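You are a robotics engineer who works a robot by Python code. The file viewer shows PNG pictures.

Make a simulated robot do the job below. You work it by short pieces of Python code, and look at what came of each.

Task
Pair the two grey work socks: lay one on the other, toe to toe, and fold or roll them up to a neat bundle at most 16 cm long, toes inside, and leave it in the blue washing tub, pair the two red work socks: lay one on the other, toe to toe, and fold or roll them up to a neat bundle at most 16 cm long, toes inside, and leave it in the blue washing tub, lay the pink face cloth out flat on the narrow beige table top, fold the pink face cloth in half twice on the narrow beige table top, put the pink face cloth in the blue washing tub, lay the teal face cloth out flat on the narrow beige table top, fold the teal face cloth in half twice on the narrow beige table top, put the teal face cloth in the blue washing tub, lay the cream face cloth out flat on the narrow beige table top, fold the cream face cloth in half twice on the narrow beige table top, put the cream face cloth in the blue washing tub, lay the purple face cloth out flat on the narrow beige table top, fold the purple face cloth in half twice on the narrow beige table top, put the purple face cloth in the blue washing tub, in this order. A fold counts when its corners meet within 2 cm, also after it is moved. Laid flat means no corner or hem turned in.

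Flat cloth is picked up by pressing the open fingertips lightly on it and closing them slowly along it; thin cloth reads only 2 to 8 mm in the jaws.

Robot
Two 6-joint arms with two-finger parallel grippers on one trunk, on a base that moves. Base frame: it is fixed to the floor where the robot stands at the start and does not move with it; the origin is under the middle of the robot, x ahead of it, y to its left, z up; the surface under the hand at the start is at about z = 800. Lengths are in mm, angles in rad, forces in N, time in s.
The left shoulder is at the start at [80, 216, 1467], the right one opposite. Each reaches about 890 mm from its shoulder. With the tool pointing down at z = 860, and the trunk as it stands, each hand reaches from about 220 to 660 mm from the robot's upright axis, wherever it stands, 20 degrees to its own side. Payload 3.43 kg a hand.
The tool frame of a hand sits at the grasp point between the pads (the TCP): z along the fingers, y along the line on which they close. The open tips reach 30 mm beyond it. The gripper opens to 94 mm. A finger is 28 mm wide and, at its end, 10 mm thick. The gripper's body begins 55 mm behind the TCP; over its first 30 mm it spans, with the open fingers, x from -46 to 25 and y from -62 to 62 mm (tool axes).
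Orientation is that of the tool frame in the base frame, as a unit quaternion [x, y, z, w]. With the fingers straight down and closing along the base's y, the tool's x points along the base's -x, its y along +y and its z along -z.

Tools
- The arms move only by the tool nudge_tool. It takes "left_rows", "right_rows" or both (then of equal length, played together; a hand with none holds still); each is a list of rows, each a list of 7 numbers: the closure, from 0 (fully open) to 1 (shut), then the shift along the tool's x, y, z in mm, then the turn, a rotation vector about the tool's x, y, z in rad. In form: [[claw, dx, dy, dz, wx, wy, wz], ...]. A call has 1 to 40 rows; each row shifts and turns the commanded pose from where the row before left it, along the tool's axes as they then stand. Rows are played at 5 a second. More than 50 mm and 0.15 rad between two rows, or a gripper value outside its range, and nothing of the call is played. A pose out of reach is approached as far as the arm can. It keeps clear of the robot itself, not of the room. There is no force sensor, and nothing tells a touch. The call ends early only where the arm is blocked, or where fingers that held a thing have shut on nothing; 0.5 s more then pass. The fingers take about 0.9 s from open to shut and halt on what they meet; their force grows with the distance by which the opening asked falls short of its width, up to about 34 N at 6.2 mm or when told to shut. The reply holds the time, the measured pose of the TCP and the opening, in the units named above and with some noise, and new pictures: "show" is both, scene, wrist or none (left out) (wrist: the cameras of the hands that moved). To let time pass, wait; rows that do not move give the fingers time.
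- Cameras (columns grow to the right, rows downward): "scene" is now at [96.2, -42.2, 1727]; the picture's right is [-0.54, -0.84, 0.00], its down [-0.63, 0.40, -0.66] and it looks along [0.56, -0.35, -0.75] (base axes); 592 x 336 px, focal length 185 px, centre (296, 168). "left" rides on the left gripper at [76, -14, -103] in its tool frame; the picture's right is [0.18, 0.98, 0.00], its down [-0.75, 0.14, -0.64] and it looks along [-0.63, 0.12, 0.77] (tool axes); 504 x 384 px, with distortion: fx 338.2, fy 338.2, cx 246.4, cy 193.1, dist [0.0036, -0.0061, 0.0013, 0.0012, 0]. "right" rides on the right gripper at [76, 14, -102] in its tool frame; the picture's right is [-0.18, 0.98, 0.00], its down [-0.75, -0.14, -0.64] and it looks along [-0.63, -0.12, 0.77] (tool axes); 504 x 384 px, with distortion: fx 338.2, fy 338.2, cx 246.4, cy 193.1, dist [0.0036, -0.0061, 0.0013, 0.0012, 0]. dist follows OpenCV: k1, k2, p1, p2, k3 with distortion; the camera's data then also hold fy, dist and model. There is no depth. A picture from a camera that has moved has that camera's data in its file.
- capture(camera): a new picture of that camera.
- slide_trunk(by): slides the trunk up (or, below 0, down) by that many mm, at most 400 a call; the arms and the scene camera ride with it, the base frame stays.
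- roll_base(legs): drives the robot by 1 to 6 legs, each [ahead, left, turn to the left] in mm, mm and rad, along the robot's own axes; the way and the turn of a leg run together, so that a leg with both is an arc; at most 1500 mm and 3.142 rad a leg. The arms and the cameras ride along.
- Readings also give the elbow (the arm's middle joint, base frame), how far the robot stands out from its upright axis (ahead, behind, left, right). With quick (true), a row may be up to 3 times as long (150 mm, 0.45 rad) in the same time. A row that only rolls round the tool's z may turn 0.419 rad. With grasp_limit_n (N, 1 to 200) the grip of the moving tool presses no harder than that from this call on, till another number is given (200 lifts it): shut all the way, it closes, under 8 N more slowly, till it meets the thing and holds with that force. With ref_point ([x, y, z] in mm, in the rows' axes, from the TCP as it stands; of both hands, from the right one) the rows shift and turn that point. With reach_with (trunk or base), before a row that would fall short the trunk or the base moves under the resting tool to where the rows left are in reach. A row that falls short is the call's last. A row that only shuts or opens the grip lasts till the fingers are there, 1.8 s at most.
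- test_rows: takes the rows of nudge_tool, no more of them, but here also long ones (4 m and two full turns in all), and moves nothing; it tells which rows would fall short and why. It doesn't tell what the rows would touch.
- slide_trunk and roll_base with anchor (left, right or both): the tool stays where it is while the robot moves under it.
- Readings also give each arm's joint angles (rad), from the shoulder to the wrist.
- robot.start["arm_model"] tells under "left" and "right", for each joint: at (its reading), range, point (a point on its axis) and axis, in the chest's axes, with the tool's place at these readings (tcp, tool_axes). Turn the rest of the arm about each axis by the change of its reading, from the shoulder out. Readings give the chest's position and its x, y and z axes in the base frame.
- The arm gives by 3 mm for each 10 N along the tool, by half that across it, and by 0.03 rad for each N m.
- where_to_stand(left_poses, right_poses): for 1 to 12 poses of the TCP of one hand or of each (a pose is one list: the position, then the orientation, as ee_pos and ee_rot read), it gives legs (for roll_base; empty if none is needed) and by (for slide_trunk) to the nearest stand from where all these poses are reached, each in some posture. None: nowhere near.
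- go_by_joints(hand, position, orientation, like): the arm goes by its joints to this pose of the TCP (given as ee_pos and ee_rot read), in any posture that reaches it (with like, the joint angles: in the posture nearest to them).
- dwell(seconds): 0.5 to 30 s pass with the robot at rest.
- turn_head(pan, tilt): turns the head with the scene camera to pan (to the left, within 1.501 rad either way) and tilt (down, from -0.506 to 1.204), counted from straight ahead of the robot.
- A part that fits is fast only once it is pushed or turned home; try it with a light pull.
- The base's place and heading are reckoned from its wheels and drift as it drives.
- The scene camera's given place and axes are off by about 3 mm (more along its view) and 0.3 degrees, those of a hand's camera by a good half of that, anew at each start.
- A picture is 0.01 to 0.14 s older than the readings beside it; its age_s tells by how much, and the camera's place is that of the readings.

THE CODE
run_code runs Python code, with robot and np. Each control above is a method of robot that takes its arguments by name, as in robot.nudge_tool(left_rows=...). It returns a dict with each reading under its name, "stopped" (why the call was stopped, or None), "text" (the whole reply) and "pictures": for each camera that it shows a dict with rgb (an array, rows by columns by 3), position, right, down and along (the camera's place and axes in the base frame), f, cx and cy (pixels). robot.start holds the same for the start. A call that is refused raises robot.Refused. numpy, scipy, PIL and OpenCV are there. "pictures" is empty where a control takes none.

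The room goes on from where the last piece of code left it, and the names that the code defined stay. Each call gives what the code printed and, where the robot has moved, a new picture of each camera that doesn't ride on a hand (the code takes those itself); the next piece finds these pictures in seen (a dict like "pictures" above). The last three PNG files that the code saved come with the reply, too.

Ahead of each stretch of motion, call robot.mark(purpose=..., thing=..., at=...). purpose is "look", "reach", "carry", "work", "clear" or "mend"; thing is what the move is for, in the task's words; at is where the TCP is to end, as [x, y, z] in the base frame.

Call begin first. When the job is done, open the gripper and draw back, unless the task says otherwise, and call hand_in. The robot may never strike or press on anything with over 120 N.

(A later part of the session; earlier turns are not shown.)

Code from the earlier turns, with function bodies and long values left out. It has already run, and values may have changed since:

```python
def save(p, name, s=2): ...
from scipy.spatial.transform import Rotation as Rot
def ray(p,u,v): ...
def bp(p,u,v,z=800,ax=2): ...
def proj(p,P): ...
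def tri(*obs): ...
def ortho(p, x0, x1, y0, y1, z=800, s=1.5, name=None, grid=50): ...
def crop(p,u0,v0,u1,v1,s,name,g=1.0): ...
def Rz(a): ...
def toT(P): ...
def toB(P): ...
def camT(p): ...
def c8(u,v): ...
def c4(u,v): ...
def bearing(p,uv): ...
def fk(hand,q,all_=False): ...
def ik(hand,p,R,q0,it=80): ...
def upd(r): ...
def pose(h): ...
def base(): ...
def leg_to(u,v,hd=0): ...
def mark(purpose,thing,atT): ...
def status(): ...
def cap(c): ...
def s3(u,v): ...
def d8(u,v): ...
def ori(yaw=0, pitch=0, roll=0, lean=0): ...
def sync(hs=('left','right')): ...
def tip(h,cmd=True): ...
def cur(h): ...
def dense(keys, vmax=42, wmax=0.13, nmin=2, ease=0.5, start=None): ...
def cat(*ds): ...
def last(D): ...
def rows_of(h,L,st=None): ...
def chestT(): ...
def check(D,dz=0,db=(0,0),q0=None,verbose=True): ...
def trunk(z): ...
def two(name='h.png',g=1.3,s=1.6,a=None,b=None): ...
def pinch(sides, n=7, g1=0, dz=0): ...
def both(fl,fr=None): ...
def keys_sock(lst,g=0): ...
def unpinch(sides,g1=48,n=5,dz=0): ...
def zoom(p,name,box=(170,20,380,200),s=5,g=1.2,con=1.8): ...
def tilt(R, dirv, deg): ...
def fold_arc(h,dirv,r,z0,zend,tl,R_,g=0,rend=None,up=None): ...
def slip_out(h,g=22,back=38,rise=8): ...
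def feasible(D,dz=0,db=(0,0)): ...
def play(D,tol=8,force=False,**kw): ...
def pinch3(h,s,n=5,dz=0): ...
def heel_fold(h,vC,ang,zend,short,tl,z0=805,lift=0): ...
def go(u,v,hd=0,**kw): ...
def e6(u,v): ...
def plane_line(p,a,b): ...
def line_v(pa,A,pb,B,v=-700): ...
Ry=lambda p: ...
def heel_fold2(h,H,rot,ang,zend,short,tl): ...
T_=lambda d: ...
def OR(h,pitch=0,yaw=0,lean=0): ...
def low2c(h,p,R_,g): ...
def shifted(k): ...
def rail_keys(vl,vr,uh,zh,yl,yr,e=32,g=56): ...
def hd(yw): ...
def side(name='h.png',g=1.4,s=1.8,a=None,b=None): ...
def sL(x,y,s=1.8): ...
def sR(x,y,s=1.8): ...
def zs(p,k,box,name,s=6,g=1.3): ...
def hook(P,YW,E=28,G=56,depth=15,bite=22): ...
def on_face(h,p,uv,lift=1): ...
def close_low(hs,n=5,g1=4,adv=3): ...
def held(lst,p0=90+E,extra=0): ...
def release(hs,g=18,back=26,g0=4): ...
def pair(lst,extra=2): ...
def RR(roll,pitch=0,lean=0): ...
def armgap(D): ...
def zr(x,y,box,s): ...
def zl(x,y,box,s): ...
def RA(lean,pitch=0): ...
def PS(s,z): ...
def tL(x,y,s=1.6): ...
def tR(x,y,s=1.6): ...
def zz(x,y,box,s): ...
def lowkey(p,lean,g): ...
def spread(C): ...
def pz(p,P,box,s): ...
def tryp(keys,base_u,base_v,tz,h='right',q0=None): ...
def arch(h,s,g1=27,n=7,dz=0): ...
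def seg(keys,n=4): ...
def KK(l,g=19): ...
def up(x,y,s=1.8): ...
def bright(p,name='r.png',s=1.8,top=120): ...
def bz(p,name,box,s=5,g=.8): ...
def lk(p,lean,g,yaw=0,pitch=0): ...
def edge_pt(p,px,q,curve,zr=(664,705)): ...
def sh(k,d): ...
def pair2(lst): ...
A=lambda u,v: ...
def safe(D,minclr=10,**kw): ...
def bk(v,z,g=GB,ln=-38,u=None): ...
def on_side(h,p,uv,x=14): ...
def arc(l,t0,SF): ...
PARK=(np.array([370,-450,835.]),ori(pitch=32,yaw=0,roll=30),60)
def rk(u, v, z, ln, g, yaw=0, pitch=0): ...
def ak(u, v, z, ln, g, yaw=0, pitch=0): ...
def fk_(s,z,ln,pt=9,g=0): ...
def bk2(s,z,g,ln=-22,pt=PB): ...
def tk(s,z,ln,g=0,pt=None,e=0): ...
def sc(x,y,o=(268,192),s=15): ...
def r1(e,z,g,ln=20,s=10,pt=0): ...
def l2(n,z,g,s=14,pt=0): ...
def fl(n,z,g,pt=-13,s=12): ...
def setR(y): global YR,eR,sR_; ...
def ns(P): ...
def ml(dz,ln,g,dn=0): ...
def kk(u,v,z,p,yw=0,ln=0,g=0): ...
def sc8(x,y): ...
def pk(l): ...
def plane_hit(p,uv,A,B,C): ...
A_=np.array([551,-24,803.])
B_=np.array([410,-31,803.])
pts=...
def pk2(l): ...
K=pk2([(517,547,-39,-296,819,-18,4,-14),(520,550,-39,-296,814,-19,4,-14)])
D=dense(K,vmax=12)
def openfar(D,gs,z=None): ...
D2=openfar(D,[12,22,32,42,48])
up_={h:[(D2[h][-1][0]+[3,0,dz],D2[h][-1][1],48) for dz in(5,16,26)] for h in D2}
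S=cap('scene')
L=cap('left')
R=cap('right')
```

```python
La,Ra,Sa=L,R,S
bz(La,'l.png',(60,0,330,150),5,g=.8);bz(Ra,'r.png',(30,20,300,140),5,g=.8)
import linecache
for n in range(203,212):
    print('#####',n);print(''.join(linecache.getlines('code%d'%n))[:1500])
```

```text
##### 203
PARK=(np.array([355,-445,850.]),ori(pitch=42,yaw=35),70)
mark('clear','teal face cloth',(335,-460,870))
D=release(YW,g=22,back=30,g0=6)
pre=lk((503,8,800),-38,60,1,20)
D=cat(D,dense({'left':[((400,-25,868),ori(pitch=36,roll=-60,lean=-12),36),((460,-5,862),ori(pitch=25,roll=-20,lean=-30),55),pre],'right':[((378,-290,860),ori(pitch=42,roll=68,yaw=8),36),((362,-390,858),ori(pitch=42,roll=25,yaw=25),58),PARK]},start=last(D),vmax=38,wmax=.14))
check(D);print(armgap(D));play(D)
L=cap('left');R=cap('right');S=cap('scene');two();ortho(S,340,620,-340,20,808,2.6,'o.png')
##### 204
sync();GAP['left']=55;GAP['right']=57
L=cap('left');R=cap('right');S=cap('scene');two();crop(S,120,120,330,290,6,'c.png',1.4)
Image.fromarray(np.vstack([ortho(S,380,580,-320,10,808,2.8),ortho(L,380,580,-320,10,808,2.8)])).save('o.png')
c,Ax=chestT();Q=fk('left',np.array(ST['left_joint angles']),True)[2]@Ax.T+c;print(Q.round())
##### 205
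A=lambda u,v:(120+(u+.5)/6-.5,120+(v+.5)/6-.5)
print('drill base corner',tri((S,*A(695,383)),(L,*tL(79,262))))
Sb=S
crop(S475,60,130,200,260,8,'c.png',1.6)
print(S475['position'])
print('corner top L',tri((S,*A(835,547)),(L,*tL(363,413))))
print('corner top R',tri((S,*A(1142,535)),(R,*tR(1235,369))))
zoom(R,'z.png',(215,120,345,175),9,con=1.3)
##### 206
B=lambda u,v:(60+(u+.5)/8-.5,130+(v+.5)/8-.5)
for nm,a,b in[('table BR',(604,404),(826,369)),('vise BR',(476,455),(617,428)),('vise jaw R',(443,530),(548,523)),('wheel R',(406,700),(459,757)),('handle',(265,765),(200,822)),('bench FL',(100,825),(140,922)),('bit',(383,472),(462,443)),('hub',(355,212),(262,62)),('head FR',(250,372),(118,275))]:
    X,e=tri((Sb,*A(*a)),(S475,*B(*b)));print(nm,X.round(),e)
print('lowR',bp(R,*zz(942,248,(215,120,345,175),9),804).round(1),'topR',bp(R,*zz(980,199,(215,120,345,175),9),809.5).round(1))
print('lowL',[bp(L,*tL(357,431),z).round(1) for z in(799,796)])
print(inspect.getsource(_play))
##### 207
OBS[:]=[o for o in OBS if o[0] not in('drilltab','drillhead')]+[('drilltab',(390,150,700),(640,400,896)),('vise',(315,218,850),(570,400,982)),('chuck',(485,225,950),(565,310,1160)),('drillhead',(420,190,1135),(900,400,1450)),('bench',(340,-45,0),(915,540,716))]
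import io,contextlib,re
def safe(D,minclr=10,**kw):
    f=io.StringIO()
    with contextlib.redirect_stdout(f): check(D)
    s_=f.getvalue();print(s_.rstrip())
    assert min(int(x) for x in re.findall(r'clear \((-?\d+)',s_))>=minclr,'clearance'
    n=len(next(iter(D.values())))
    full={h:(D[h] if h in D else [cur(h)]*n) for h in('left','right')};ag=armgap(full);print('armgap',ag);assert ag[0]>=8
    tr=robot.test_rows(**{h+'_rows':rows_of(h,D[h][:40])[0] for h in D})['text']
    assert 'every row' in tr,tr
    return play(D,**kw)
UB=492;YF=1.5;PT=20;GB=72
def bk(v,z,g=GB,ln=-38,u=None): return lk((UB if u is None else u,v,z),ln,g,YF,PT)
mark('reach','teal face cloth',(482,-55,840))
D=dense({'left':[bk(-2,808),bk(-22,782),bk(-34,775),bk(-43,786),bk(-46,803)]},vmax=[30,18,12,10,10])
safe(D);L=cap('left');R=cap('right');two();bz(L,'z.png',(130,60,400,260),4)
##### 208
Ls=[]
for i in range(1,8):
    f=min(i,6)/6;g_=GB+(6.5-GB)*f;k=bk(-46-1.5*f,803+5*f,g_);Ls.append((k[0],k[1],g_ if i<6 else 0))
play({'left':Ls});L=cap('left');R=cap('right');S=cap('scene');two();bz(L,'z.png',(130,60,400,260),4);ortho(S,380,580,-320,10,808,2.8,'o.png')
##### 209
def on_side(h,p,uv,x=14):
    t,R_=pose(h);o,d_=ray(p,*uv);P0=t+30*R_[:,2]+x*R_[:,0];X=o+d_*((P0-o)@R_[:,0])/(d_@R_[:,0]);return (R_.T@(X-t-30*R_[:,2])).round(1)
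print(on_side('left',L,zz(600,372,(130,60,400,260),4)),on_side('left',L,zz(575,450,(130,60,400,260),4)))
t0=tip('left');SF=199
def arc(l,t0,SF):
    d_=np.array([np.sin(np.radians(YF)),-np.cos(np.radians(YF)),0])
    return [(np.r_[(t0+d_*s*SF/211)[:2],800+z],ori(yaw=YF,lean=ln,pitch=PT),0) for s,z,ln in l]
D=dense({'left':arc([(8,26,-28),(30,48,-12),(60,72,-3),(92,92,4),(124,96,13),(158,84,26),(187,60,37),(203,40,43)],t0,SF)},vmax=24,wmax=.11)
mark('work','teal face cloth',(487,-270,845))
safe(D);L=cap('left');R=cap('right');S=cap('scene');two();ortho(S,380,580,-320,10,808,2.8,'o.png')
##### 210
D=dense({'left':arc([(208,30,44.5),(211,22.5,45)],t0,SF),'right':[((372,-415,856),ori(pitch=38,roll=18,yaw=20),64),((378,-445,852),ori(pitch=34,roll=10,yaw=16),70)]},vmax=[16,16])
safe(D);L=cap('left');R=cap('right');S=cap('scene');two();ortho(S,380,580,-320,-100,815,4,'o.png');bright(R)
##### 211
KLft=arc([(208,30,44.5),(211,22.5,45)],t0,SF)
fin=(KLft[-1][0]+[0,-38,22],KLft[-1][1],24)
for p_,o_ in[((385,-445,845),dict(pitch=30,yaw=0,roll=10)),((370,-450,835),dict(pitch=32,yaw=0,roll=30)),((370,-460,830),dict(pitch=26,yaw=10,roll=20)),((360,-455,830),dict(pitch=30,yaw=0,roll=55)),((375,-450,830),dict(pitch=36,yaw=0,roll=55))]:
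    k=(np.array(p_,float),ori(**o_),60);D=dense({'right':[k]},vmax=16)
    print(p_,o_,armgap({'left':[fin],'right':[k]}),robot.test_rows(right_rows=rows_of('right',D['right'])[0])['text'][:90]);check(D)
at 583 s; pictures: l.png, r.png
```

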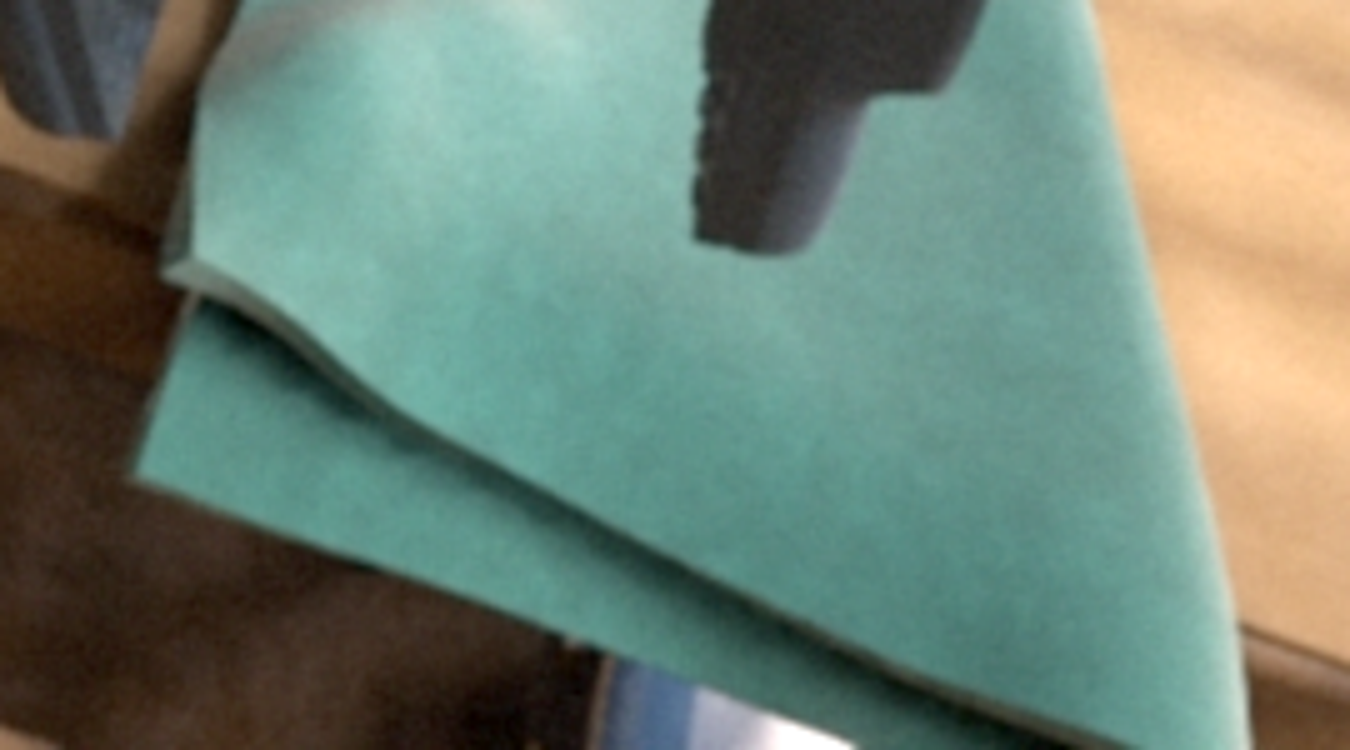

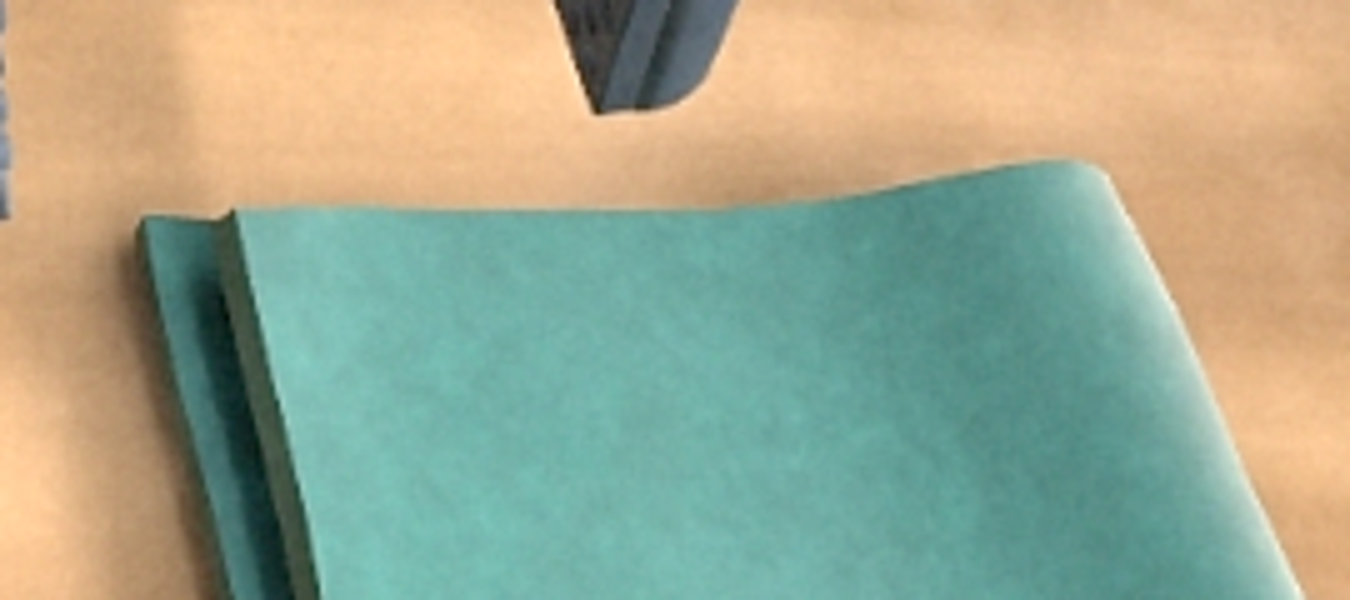

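```python
YF=2.5;PT=20;UB=510;GB=72
print(PARK[0])
K={'left':[(np.array([538,-18,864.]),ori(pitch=-4,roll=-58,lean=-22),55),(np.array([518,10,858.]),ori(pitch=12,roll=-22,lean=-32),66),bk(2,808)],
   'right':[(np.array([535,-335,872.]),ori(pitch=-2,roll=-52),52),(np.array([445,-405,866.]),ori(pitch=18,roll=-8),58),PARK]}
D=dense(K,vmax=40,wmax=.14)
mark('reach','teal face cloth',K['left'][-1][0])
safe(D)
S=cap('scene');L=cap('left');R=cap('right')
two('h.png');ortho(S,400,620,-340,20,z=808,s=3,name='o.png')
```

```text
[ 370. -450.  835.]
left 17 rows; ik err max 0.0 @ 1 clear (28, 'drilltab', 31) @ 11 dq 0.1 
  qmin [ 0.03 -0.08  0.    1.26  0.28 -1.96 -1.45] qmax [ 0.35  0.41  0.    1.71  0.71 -1.42 -0.17]
right 17 rows; ik err max 0.0 @ 15 clear (35, 'post', 20) @ 13 dq 0.21 
  qmin [-0.24 -0.62  0.    1.03 -0.05 -1.92 -0.77] qmax [ 0.21  0.56  0.    2.2   0.13 -1.02  1.68]
armgap (143, 0)
left tip [511.  -26.8 830.5] err [-0.3 -0.5  0.3] 0.003 gap 72.4 t 586.8
right tip [ 369.5 -449.9  833.8] err [-0.7  0.1 -1.3] 0.006 gap 59.4 t 586.8
at 587 s; pictures: scene, h.png, o.png
```

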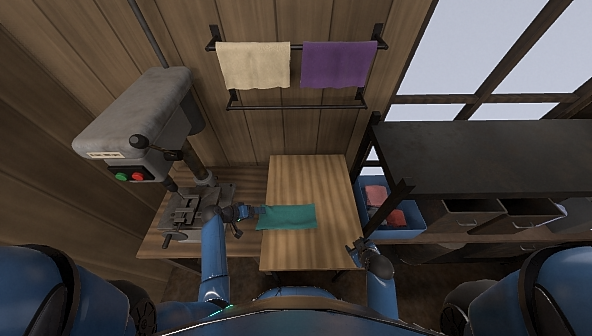

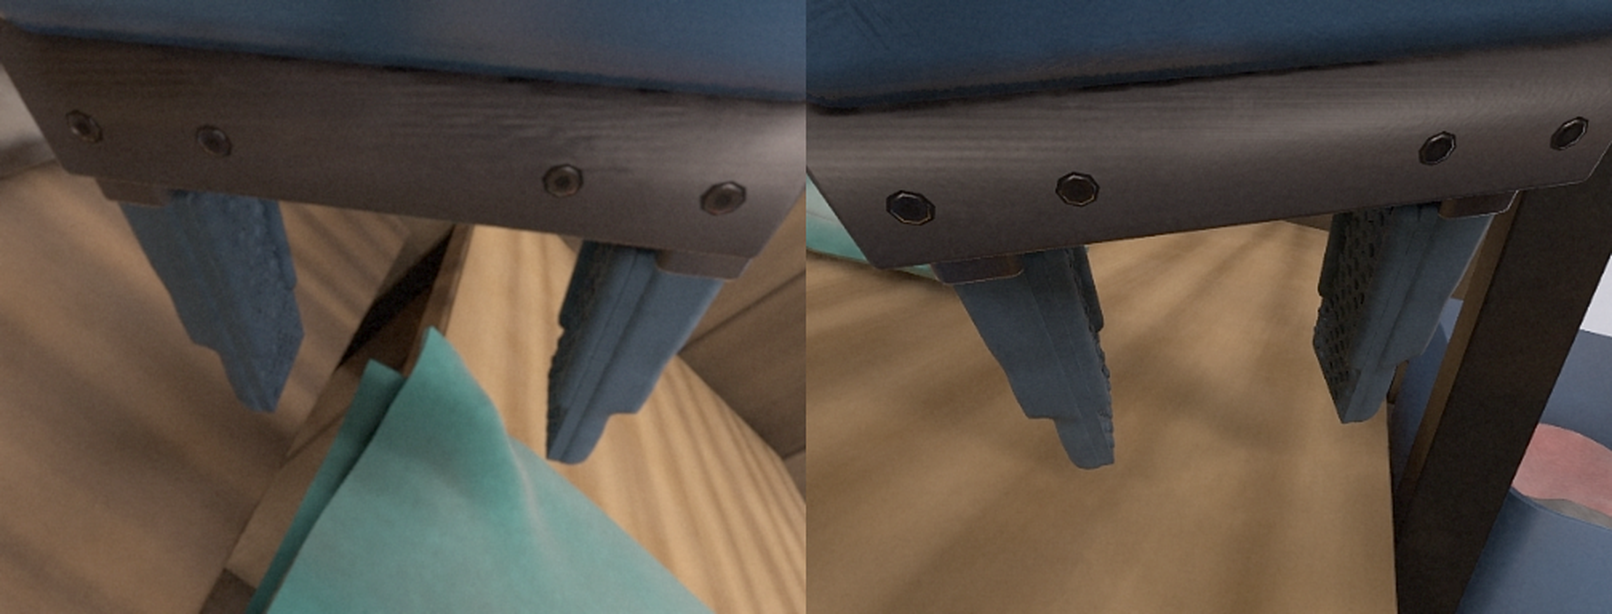

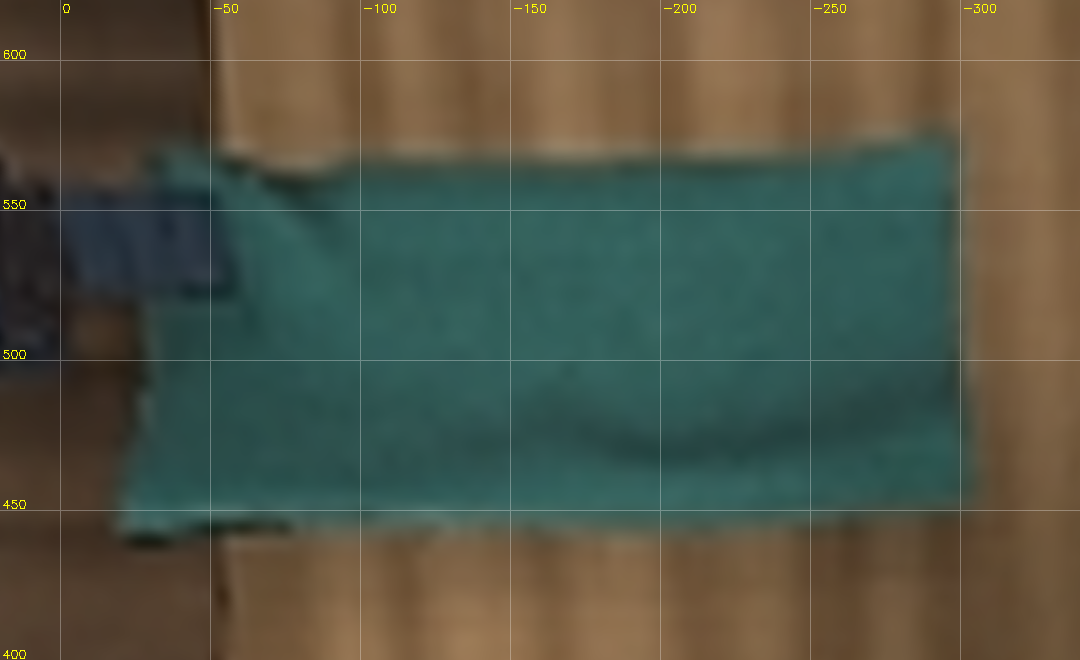

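```python
Bl=(60,0,330,150);Br=(30,20,300,140)
print('top L',tri((La,*zz(178,268,Bl,5)),(L,*tL(431,326))))
print('low L',tri((La,*zz(133,477,Bl,5)),(L,*tL(370,359))))
print('low R',[bp(Ra,*zz(145,216,Br,5),z).round(1) for z in(804,807)])
print('top R',[bp(Ra,*zz(237,210,Br,5),z).round(1) for z in(808,812,816,820)])
print('scene topR',[ (S['position']+(np.array([576,-298,808])-S['position'])*(1646.4-z)/(1646.4-808)).round(1) for z in(808,812,816,820)])
print('hem R',[bp(Ra,*zz(*q,Br,5),z).round(1) for q,z in(((500,210),810),((750,210),810),((1060,160),816))])
print('hem L top',[bp(L,*tL(*q),z).round(1) for q,z in(((400,400),809),((350,470),808),((300,550),808),((268,612),808))])
print('hem L low',[bp(L,*tL(*q),z).round(1) for q,z in(((345,420),802),((300,505),802),((248,608),802))])
```

```text
top L (array([556.69746524, -27.23322835, 826.85482577]), [array([-0.4,  1.3]), array([1. , 0.2])])
low L (array([552.32119715, -20.83157116, 801.95971146]), [array([-0. ,  0.2]), array([0.2, 0. ])])
low R [array([ 573.1, -297.2,  804. ]), array([ 574. , -295.8,  807. ])]
top R [array([ 564. , -296.4,  808. ]), array([ 565.5, -294.4,  812. ]), array([ 567. , -292.4,  816. ]), array([ 568.6, -290.4,  820. ])]
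scene topR [array([ 576., -298.,  808.]), array([ 573.9, -297.6,  812. ]), array([ 571.8, -297.1,  816. ]), array([ 569.7, -296.7,  820. ])]
hem R [array([ 533.1, -296.6,  810. ]), array([ 499.3, -298. ,  810. ]), array([ 454. , -303.7,  816. ])]
hem L top [array([536.1, -34.8, 809. ]), array([498. , -28.1, 808. ]), array([469. , -24.2, 808. ]), array([453.3, -23.3, 808. ])]
hem L low [array([518.8, -22.4, 802. ]), array([483.5, -21.3, 802. ]), array([454.9, -21. , 802. ])]
at 587 s; pictures: none, as the robot has not moved
```

```python
YF=3.3
mark('reach','teal face cloth',(510,-48,808))
D=dense({'left':[bk(-20,782),bk(-33,775),bk(-43,786),bk(-46,803)]},vmax=[18,12,10,10])
Ls=[]
for i in range(1,8):
    f=min(i,6)/6;g_=GB+(6.5-GB)*f;k=bk(-46-1.5*f,803+5*f,g_);Ls.append((k[0],k[1],g_ if i<6 else 0))
safe(cat(D,{'left':Ls}))
L=cap('left');S=cap('scene');bz(L,'z.png',(130,60,400,260),4);ortho(S,400,620,-340,20,z=808,s=3,name='o.png')
```

```text
left 15 rows; ik err max 0.0 @ 7 clear (55, 'drilltab', 25) @ 0 dq 0.06 
  qmin [ 0.15 -0.11  0.    1.61  0.68 -1.39 -0.17] qmax [ 0.29 -0.08  0.    1.71  0.71 -1.26 -0.06]
armgap (320, 7)
left tip [510.7 -49.9 811.4] err [0.4 0.1 1.4] 0.005 gap 6.8 t 590.0
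at 590 s; pictures: scene, z.png, o.png
```

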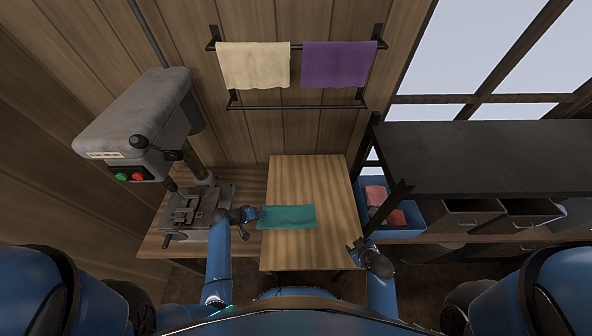

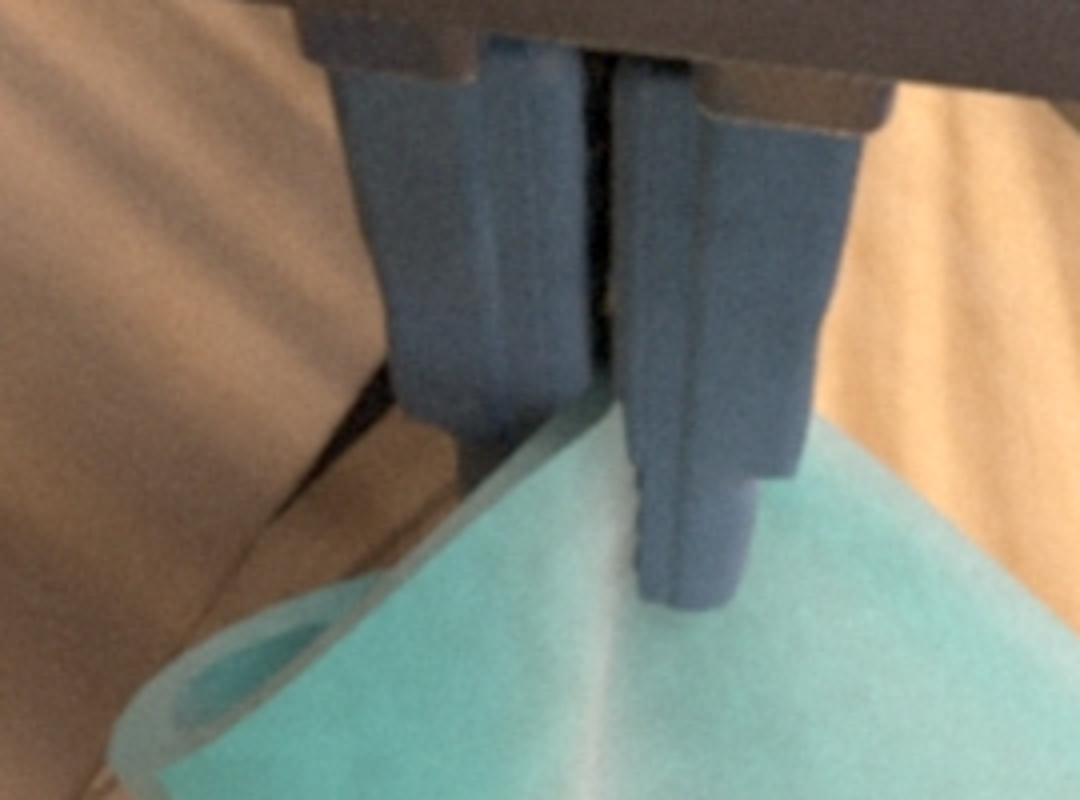

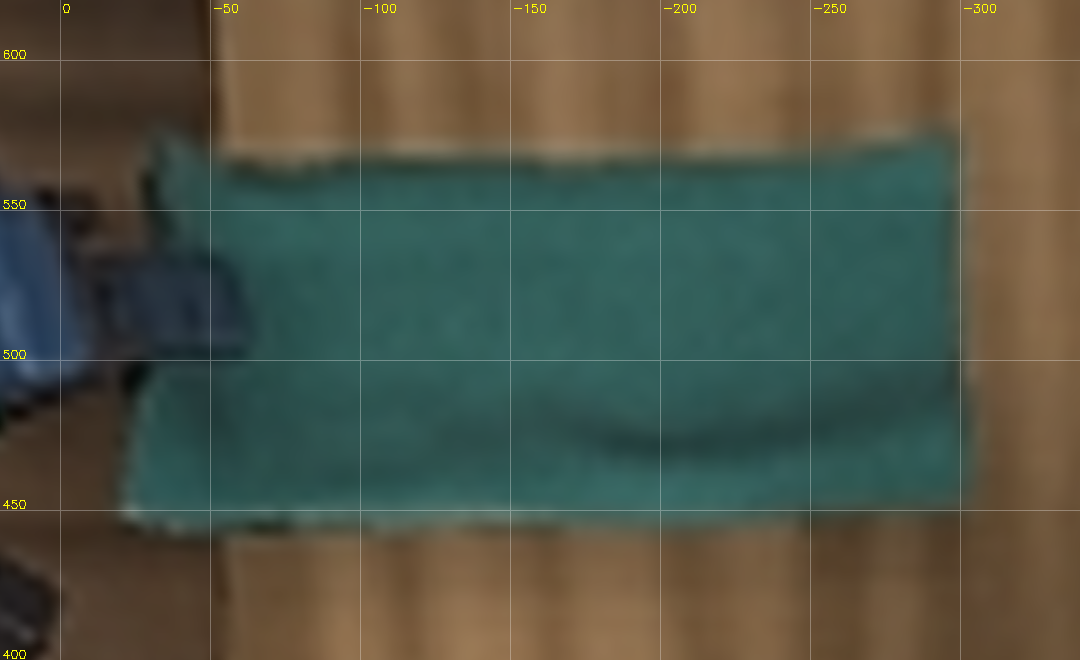

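```python
print(on_side('left',L,zz(600,385,(130,60,400,260),4)),on_side('left',L,zz(612,408,(130,60,400,260),4)))
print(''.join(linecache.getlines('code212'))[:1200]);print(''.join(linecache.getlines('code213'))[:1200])
t0=tip('left');SF=207
D=dense({'left':arc([(8,26,-28),(30,50,-12),(60,76,-3),(92,98,4),(124,102,13),(158,89,26),(187,63,37),(203,41,43)],t0,SF)},vmax=24,wmax=.11)
mark('work','teal face cloth',(522,-255,825))
safe(D);L=cap('left');R=cap('right');S=cap('scene');two();ortho(S,400,620,-340,20,z=812,s=3,name='o.png')
```

```text
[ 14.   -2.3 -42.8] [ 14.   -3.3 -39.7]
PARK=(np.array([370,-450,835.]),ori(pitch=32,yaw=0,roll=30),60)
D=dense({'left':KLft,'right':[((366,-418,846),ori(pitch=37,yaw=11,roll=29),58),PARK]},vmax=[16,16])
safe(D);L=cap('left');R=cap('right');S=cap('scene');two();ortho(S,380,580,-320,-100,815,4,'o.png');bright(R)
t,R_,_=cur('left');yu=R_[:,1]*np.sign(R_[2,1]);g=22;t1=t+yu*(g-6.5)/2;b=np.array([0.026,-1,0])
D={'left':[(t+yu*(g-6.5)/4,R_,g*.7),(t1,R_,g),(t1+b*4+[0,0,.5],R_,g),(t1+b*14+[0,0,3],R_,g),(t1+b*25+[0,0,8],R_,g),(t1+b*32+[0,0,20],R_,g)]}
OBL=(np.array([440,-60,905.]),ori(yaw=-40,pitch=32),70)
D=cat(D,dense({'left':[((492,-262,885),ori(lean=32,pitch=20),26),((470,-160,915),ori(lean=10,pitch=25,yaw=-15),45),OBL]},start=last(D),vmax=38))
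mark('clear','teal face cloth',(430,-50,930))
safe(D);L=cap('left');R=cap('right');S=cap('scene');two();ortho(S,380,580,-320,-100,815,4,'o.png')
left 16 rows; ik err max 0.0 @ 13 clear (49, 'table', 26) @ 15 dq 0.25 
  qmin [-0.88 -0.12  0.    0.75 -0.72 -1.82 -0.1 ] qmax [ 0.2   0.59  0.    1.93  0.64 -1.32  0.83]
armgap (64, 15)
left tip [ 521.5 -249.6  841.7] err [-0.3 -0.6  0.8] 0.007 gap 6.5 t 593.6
at 594 s; pictures: scene, h.png, o.png
```

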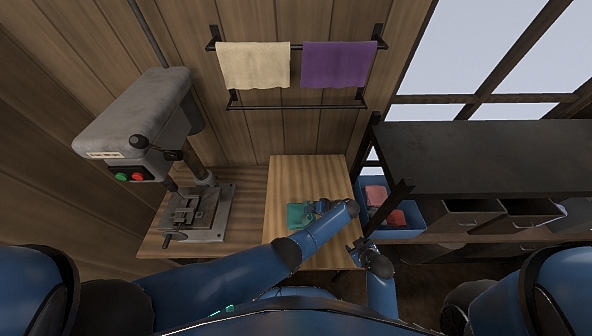

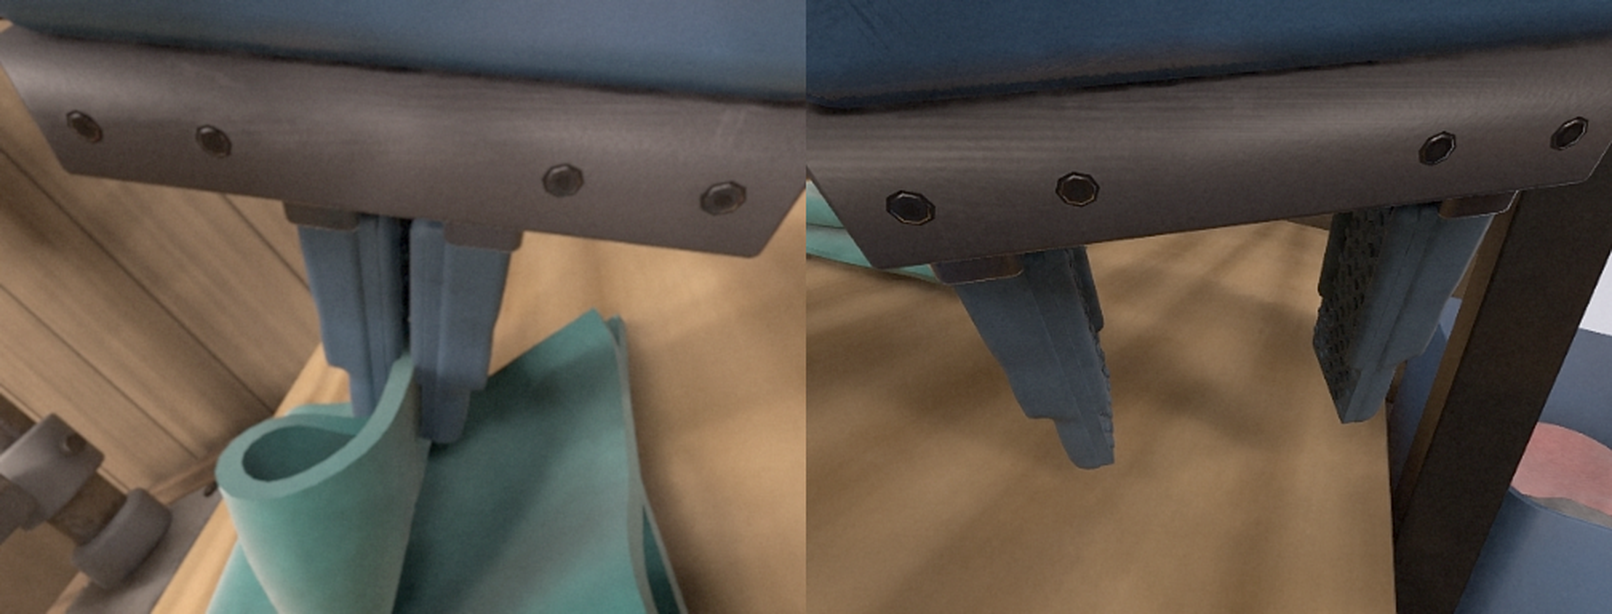

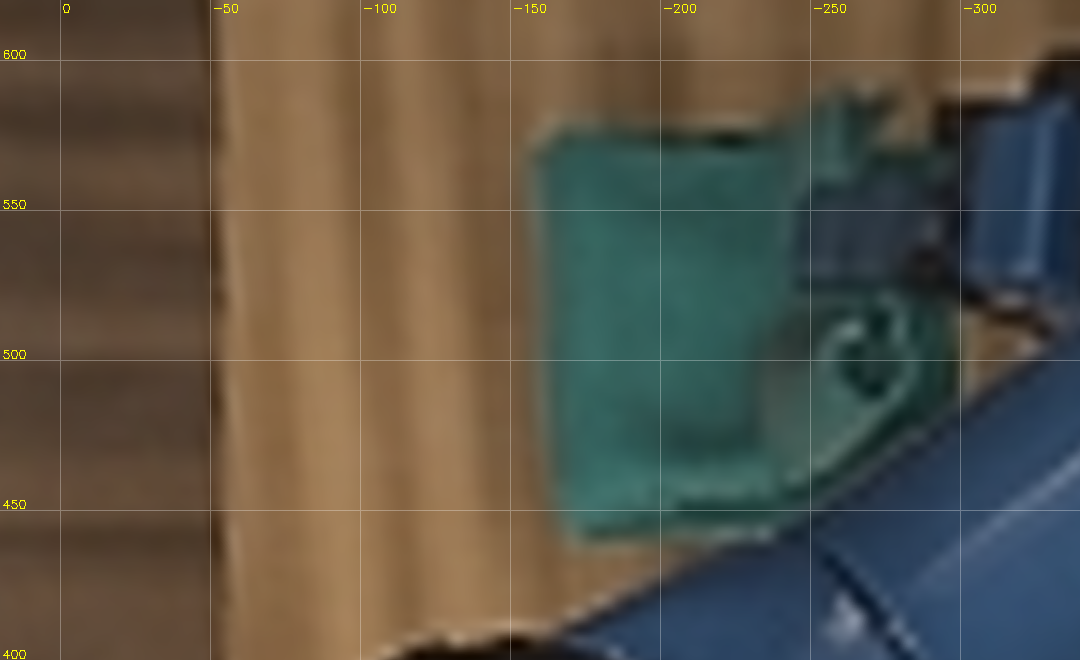

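```python
D=dense({'left':arc([(208,30,44.5),(211,22.5,45)],t0,SF)},vmax=14)
safe(D)
t,R_,_=cur('left');yu=R_[:,1]*np.sign(R_[2,1]);g=22;t1=t+yu*(g-6.5)/2;b=np.array([0.05,-1,0])
D={'left':[(t+yu*(g-6.5)/4,R_,g*.7),(t1,R_,g),(t1+b*4+[0,0,.5],R_,g),(t1+b*14+[0,0,3],R_,g),(t1+b*25+[0,0,8],R_,g),(t1+b*34+[0,0,20],R_,g)]}
mark('clear','teal face cloth',(520,-295,860))
D=cat(D,dense({'left':[((524,-292,872),ori(lean=34,pitch=20,yaw=3),50)]},start=last(D),vmax=25))
safe(D);L=cap('left');R=cap('right');S=cap('scene');two();ortho(S,400,620,-340,20,z=815,s=3,name='o.png')
```

```text
left 3 rows; ik err max 0.0 @ 2 clear (27, 'table', 26) @ 2 dq 0.19 
  qmin [-0.9   0.63  0.    0.33 -0.72 -1.69  0.87] qmax [-0.89  0.77  0.    0.64 -0.72 -1.58  0.99]
armgap (48, 2)
left tip [ 522.2 -257.2  822.9] err [ 0.2 -0.4  0.5] 0.005 gap 6.5 t 594.7
left 9 rows; ik err max 1109.1 @ 7 clear (29, 'post', 17) @ 5 dq 1.94 
  qmin [-0.93  0.68  0.    0.03 -2.42 -2.01  0.92] qmax [-0.7   2.16  0.    0.53 -0.71 -0.85  3.  ]
armgap (45, 4)
Traceback (most recent call last):
  File "code287", line 8, in <module>
    safe(D);L=cap('left');R=cap('right');S=cap('scene');two();ortho(S,400,620,-340,20,z=815,s=3,name='o.png')
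    ~~~~^^^
  File "code207", line 11, in safe
    assert 'every row' in tr,tr
           ^^^^^^^^^^^^^^^^^
AssertionError: left hand would fall short: row 5 (row 5: the arm is stretched; short by 5.0 mm and 0.0 rad; another posture of the arm reaches the last pose; with reach_with the robot looks for a place from which the rows are in reach)
at 595 s; pictures: scene
```

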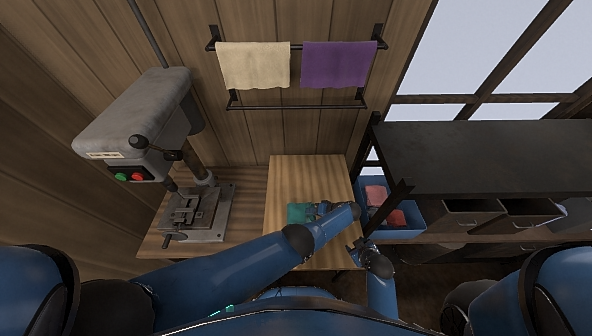

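```python
t,R_,_=cur('left');g=22;b=np.array([0.05,-1,0])
def so(d,dz,ln,g=22,pt=20):
    Rn=ori(yaw=YF,pitch=pt,lean=ln);lowtip=t-R_[:,1]*np.sign(R_[2,1])*6.5/2
    return (lowtip+b*d+[0,0,dz]+Rn[:,1]*np.sign(Rn[2,1])*g/2,Rn,g)
D={'left':[so(0,0,45,15),so(0,0,45),so(4,.5,44),so(14,3,41),so(25,8,37),so(34,20,33)]}
D=cat(D,dense({'left':[((520,-285,872),ori(lean=24,pitch=22,yaw=3),50)]},start=last(D),vmax=25))
mark('clear','teal face cloth',(520,-285,872))
safe(D);L=cap('left');R=cap('right');S=cap('scene');two();ortho(S,400,620,-340,20,z=815,s=3,name='o.png')
```

```text
left 9 rows; ik err max 0.0 @ 2 clear (30, 'table', 26) @ 0 dq 0.14 
  qmin [-0.89  0.43  0.    0.46 -0.73 -1.73  0.77] qmax [-0.87  0.71  0.    1.24 -0.56 -1.63  0.94]
armgap (51, 0)
left tip [ 519.2 -285.2  873.4] err [-0.8 -0.3  1.4] 0.003 gap 49.7 t 596.9
at 597 s; pictures: scene, h.png, o.png
```

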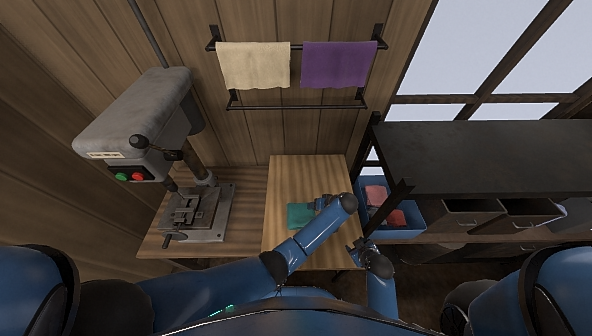

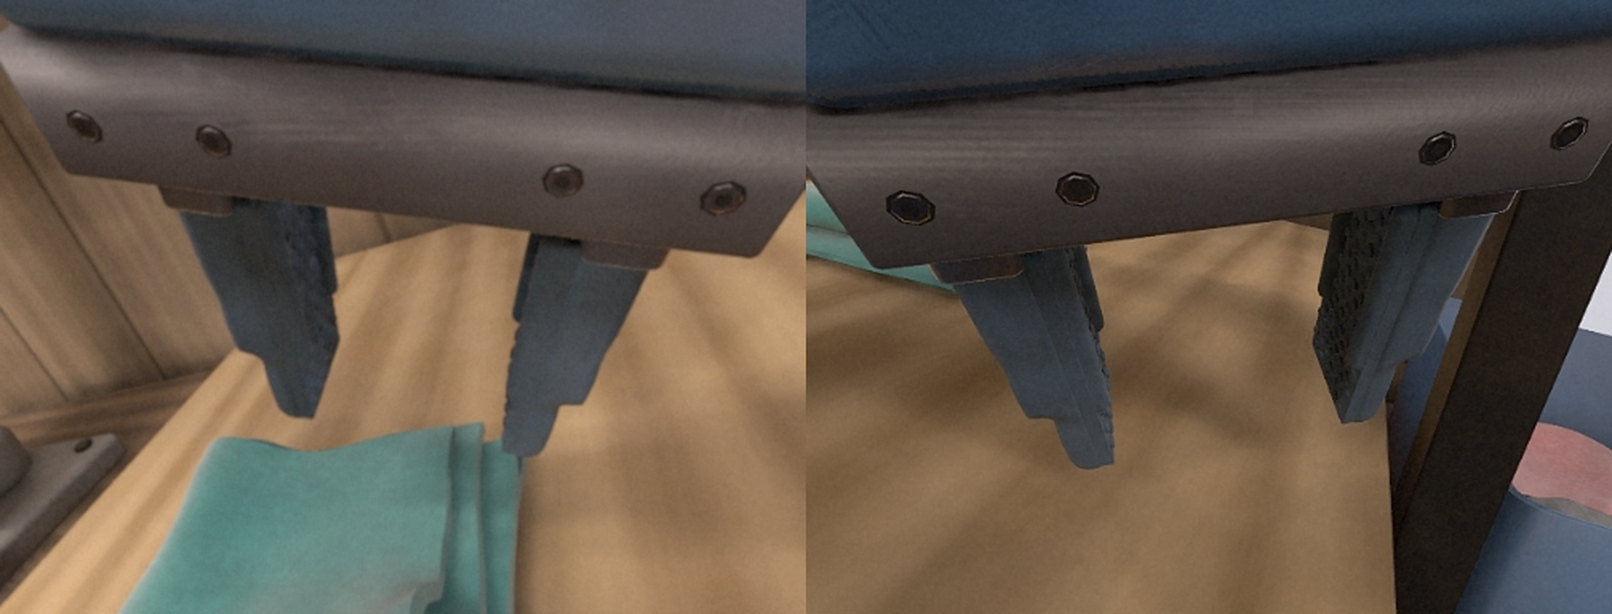

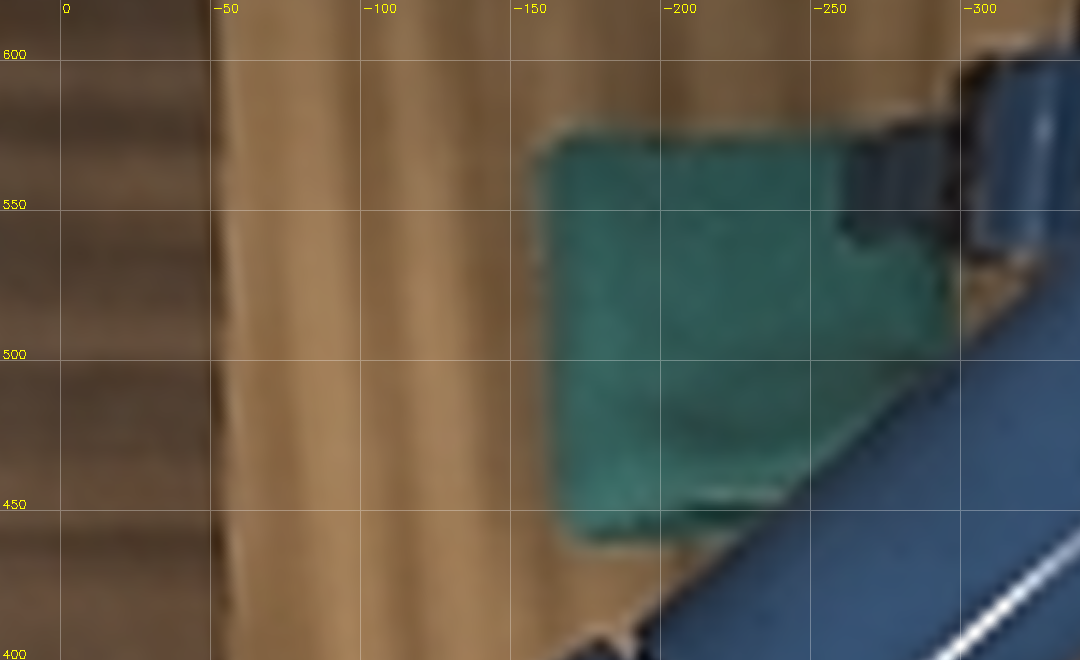

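```python
La=L;Bl=(150,0,290,140);bz(La,'l.png',Bl,8,g=.9)
for nm,q in(('4',(450,428)),('3',(483,423)),('2 edge',(519,462)),('2 edge',(514,600)),('3 edge',(485,600)),('4 edge',(442,560))):
    print(nm,[bp(L,*tL(*q),z).round(1).tolist() for z in(808,814,820,826)])
```

```text
4 [[587.0, -264.1, 808.0], [579.4, -267.3, 814.0], [571.8, -270.5, 820.0], [564.3, -273.7, 826.0]]
3 [[587.4, -279.4, 808.0], [579.8, -282.0, 814.0], [572.2, -284.5, 820.0], [564.6, -287.1, 826.0]]
2 edge [[561.0, -296.6, 808.0], [554.5, -298.5, 814.0], [548.0, -300.3, 820.0], [541.5, -302.2, 826.0]]
2 edge [[504.1, -297.7, 808.0], [499.9, -299.5, 814.0], [495.7, -301.3, 820.0], [491.5, -303.1, 826.0]]
3 edge [[504.2, -288.8, 808.0], [500.1, -291.0, 814.0], [495.9, -293.2, 820.0], [491.7, -295.3, 826.0]]
4 edge [[518.9, -272.4, 808.0], [514.1, -275.2, 814.0], [509.3, -278.1, 820.0], [504.5, -280.9, 826.0]]
at 597 s; pictures: l.png
```

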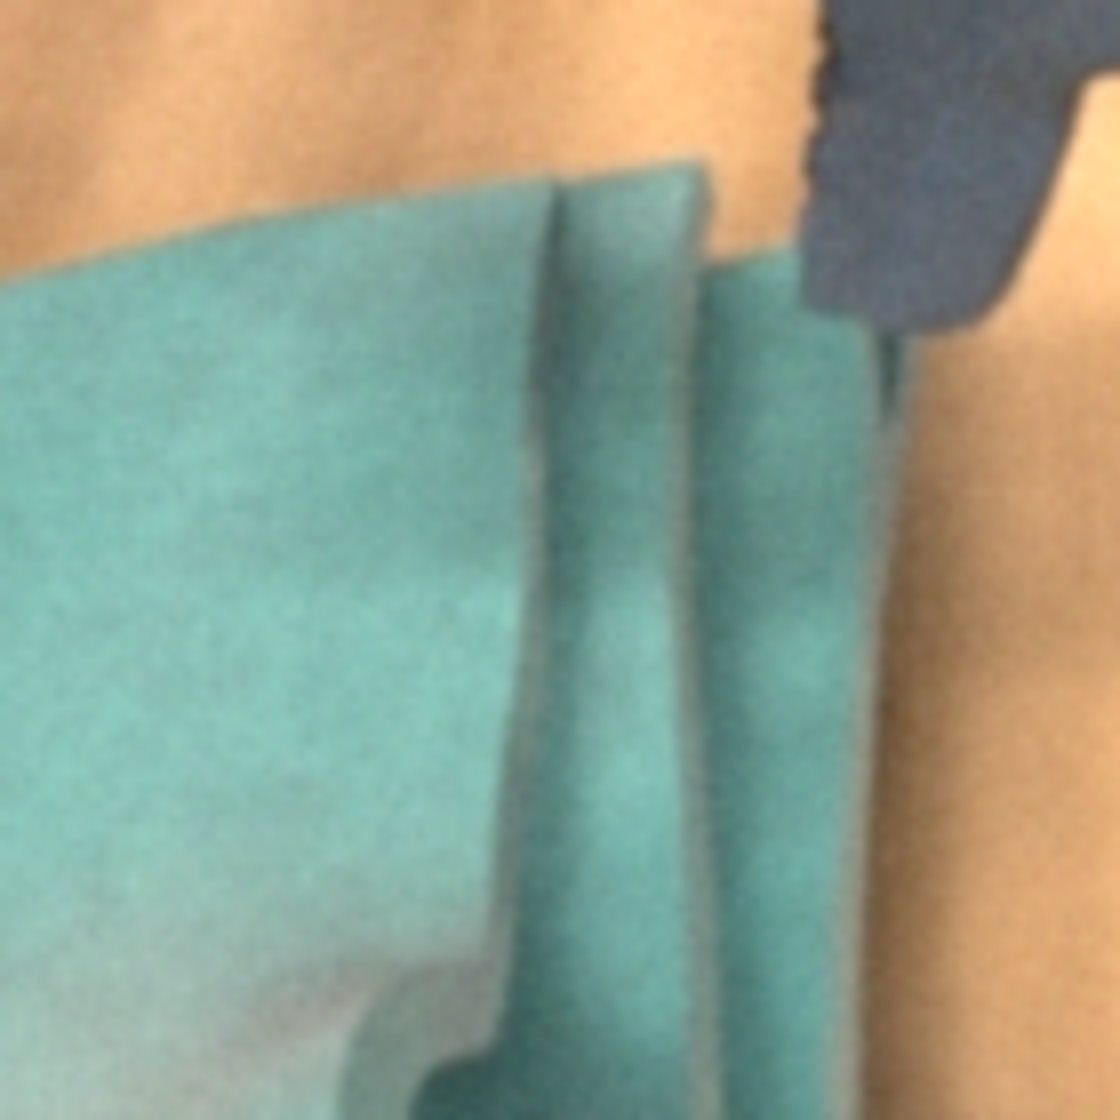

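```python
k=(np.array([372,-440,832.]),ori(pitch=34,roll=58),70)
D=dense({'right':[k]},vmax=20)
mark('look','teal face cloth',k[0])
safe(D);R=cap('right');bright(R)
```

```text
right 5 rows; ik err max 0.0 @ 4 clear (57, 'post', 20) @ 0 dq 0.11 
  qmin [ 0.14 -0.63  0.    2.16  0.1  -1.01 -1.19] qmax [ 0.2  -0.62  0.    2.18  0.12 -0.94 -0.82]
armgap (64, 0)
right tip [ 371.5 -440.6  830.4] err [-0.5 -0.9 -1.6] 0.008 gap 70.2 t 598.4
at 598 s; pictures: scene, r.png
```

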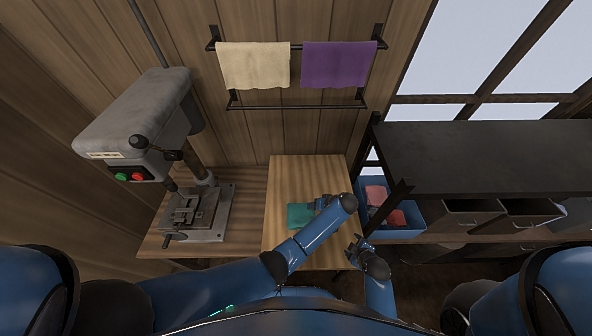

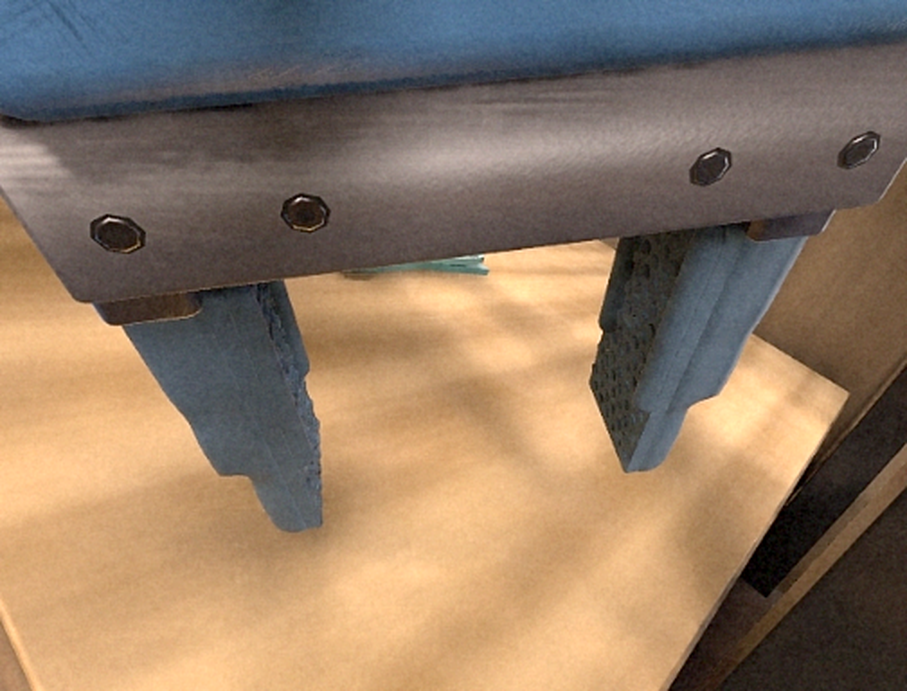

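```python
def camof(h,k):
    p0,R0=pose(h);c=cap(h);Rn=k[1];pn=k[0]-30*Rn[:,2];M=Rn@R0.T;c2=dict(c)
    c2['position']=pn+M@(c['position']-p0)
    for a in('right','down','along'):c2[a]=M@c[a]
    return c2
pts=np.array([[450,-300,835],[500,-292,820],[575,-275,824],[573,-297,802]])
t0r,R0r,_=cur('right')
for dp in(10,14):
  for dpos in([0,0,0],[10,15,0],[15,20,3]):
    k=(t0r+dpos,R0r@Rot.from_euler('y',-dp,degrees=True).as_matrix(),80);c2=camof('right',k)
    D=dense({'right':[k]},vmax=20)
    print(dp,dpos,((np.array([503,383])-proj(c2,pts))*1.8).round().tolist(),armgap({'left':[cur('left')],'right':[k]}),robot.test_rows(right_rows=rows_of('right',D['right'])[0])['text'][:70])
```

```text
10 [0, 0, 0] [[368.0, 263.0], [417.0, 296.0], [480.0, 292.0], [488.0, 336.0]] (82, 0) right hand would fall short: row 2, 3 (row 2: the arm would meet the r
10 [10, 15, 0] [[371.0, 273.0], [422.0, 306.0], [487.0, 300.0], [496.0, 346.0]] (64, 0) right hand would fall short: row 3 (row 3: the arm would meet the robo
10 [15, 20, 3] [[366.0, 282.0], [420.0, 314.0], [486.0, 307.0], [495.0, 354.0]] (57, 0) every row is in reach
14 [0, 0, 0] [[371.0, 285.0], [420.0, 320.0], [483.0, 319.0], [492.0, 362.0]] (89, 0) right hand would fall short: row 2, 3 (row 2: the arm would meet the r
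14 [10, 15, 0] [[374.0, 293.0], [425.0, 329.0], [490.0, 326.0], [499.0, 371.0]] (71, 0) right hand would fall short: row 2, 3 (row 2: the arm would meet the r
14 [15, 20, 3] [[369.0, 302.0], [422.0, 336.0], [489.0, 332.0], [498.0, 379.0]] (64, 0) right hand would fall short: row 2, 3 (row 2: the arm would meet the r
at 598 s; pictures: scene
```

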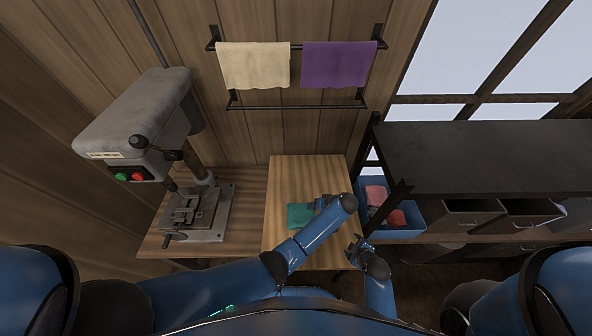

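```python
k=(t0r+[18,24,4],R0r@Rot.from_euler('y',-11,degrees=True).as_matrix(),80);D=dense({'right':[k]},vmax=20)
safe(D);R=cap('right');Br=(205,170,335,240);bz(R,'r.png',Br,11,g=.9)
```

```text
right 3 rows; ik err max 0.0 @ 1 clear (58, 'table', 30) @ 2 dq 0.11 
  qmin [ 0.17 -0.63  0.    2.12  0.2  -0.92 -1.46] qmax [ 0.24 -0.62  0.    2.15  0.41 -0.89 -1.28]
armgap (54, 2)
right tip [ 389.5 -416.7  834.4] err [-0.5 -0.8 -1.5] 0.005 gap 80.3 t 599.4
at 599 s; pictures: scene, r.png
```

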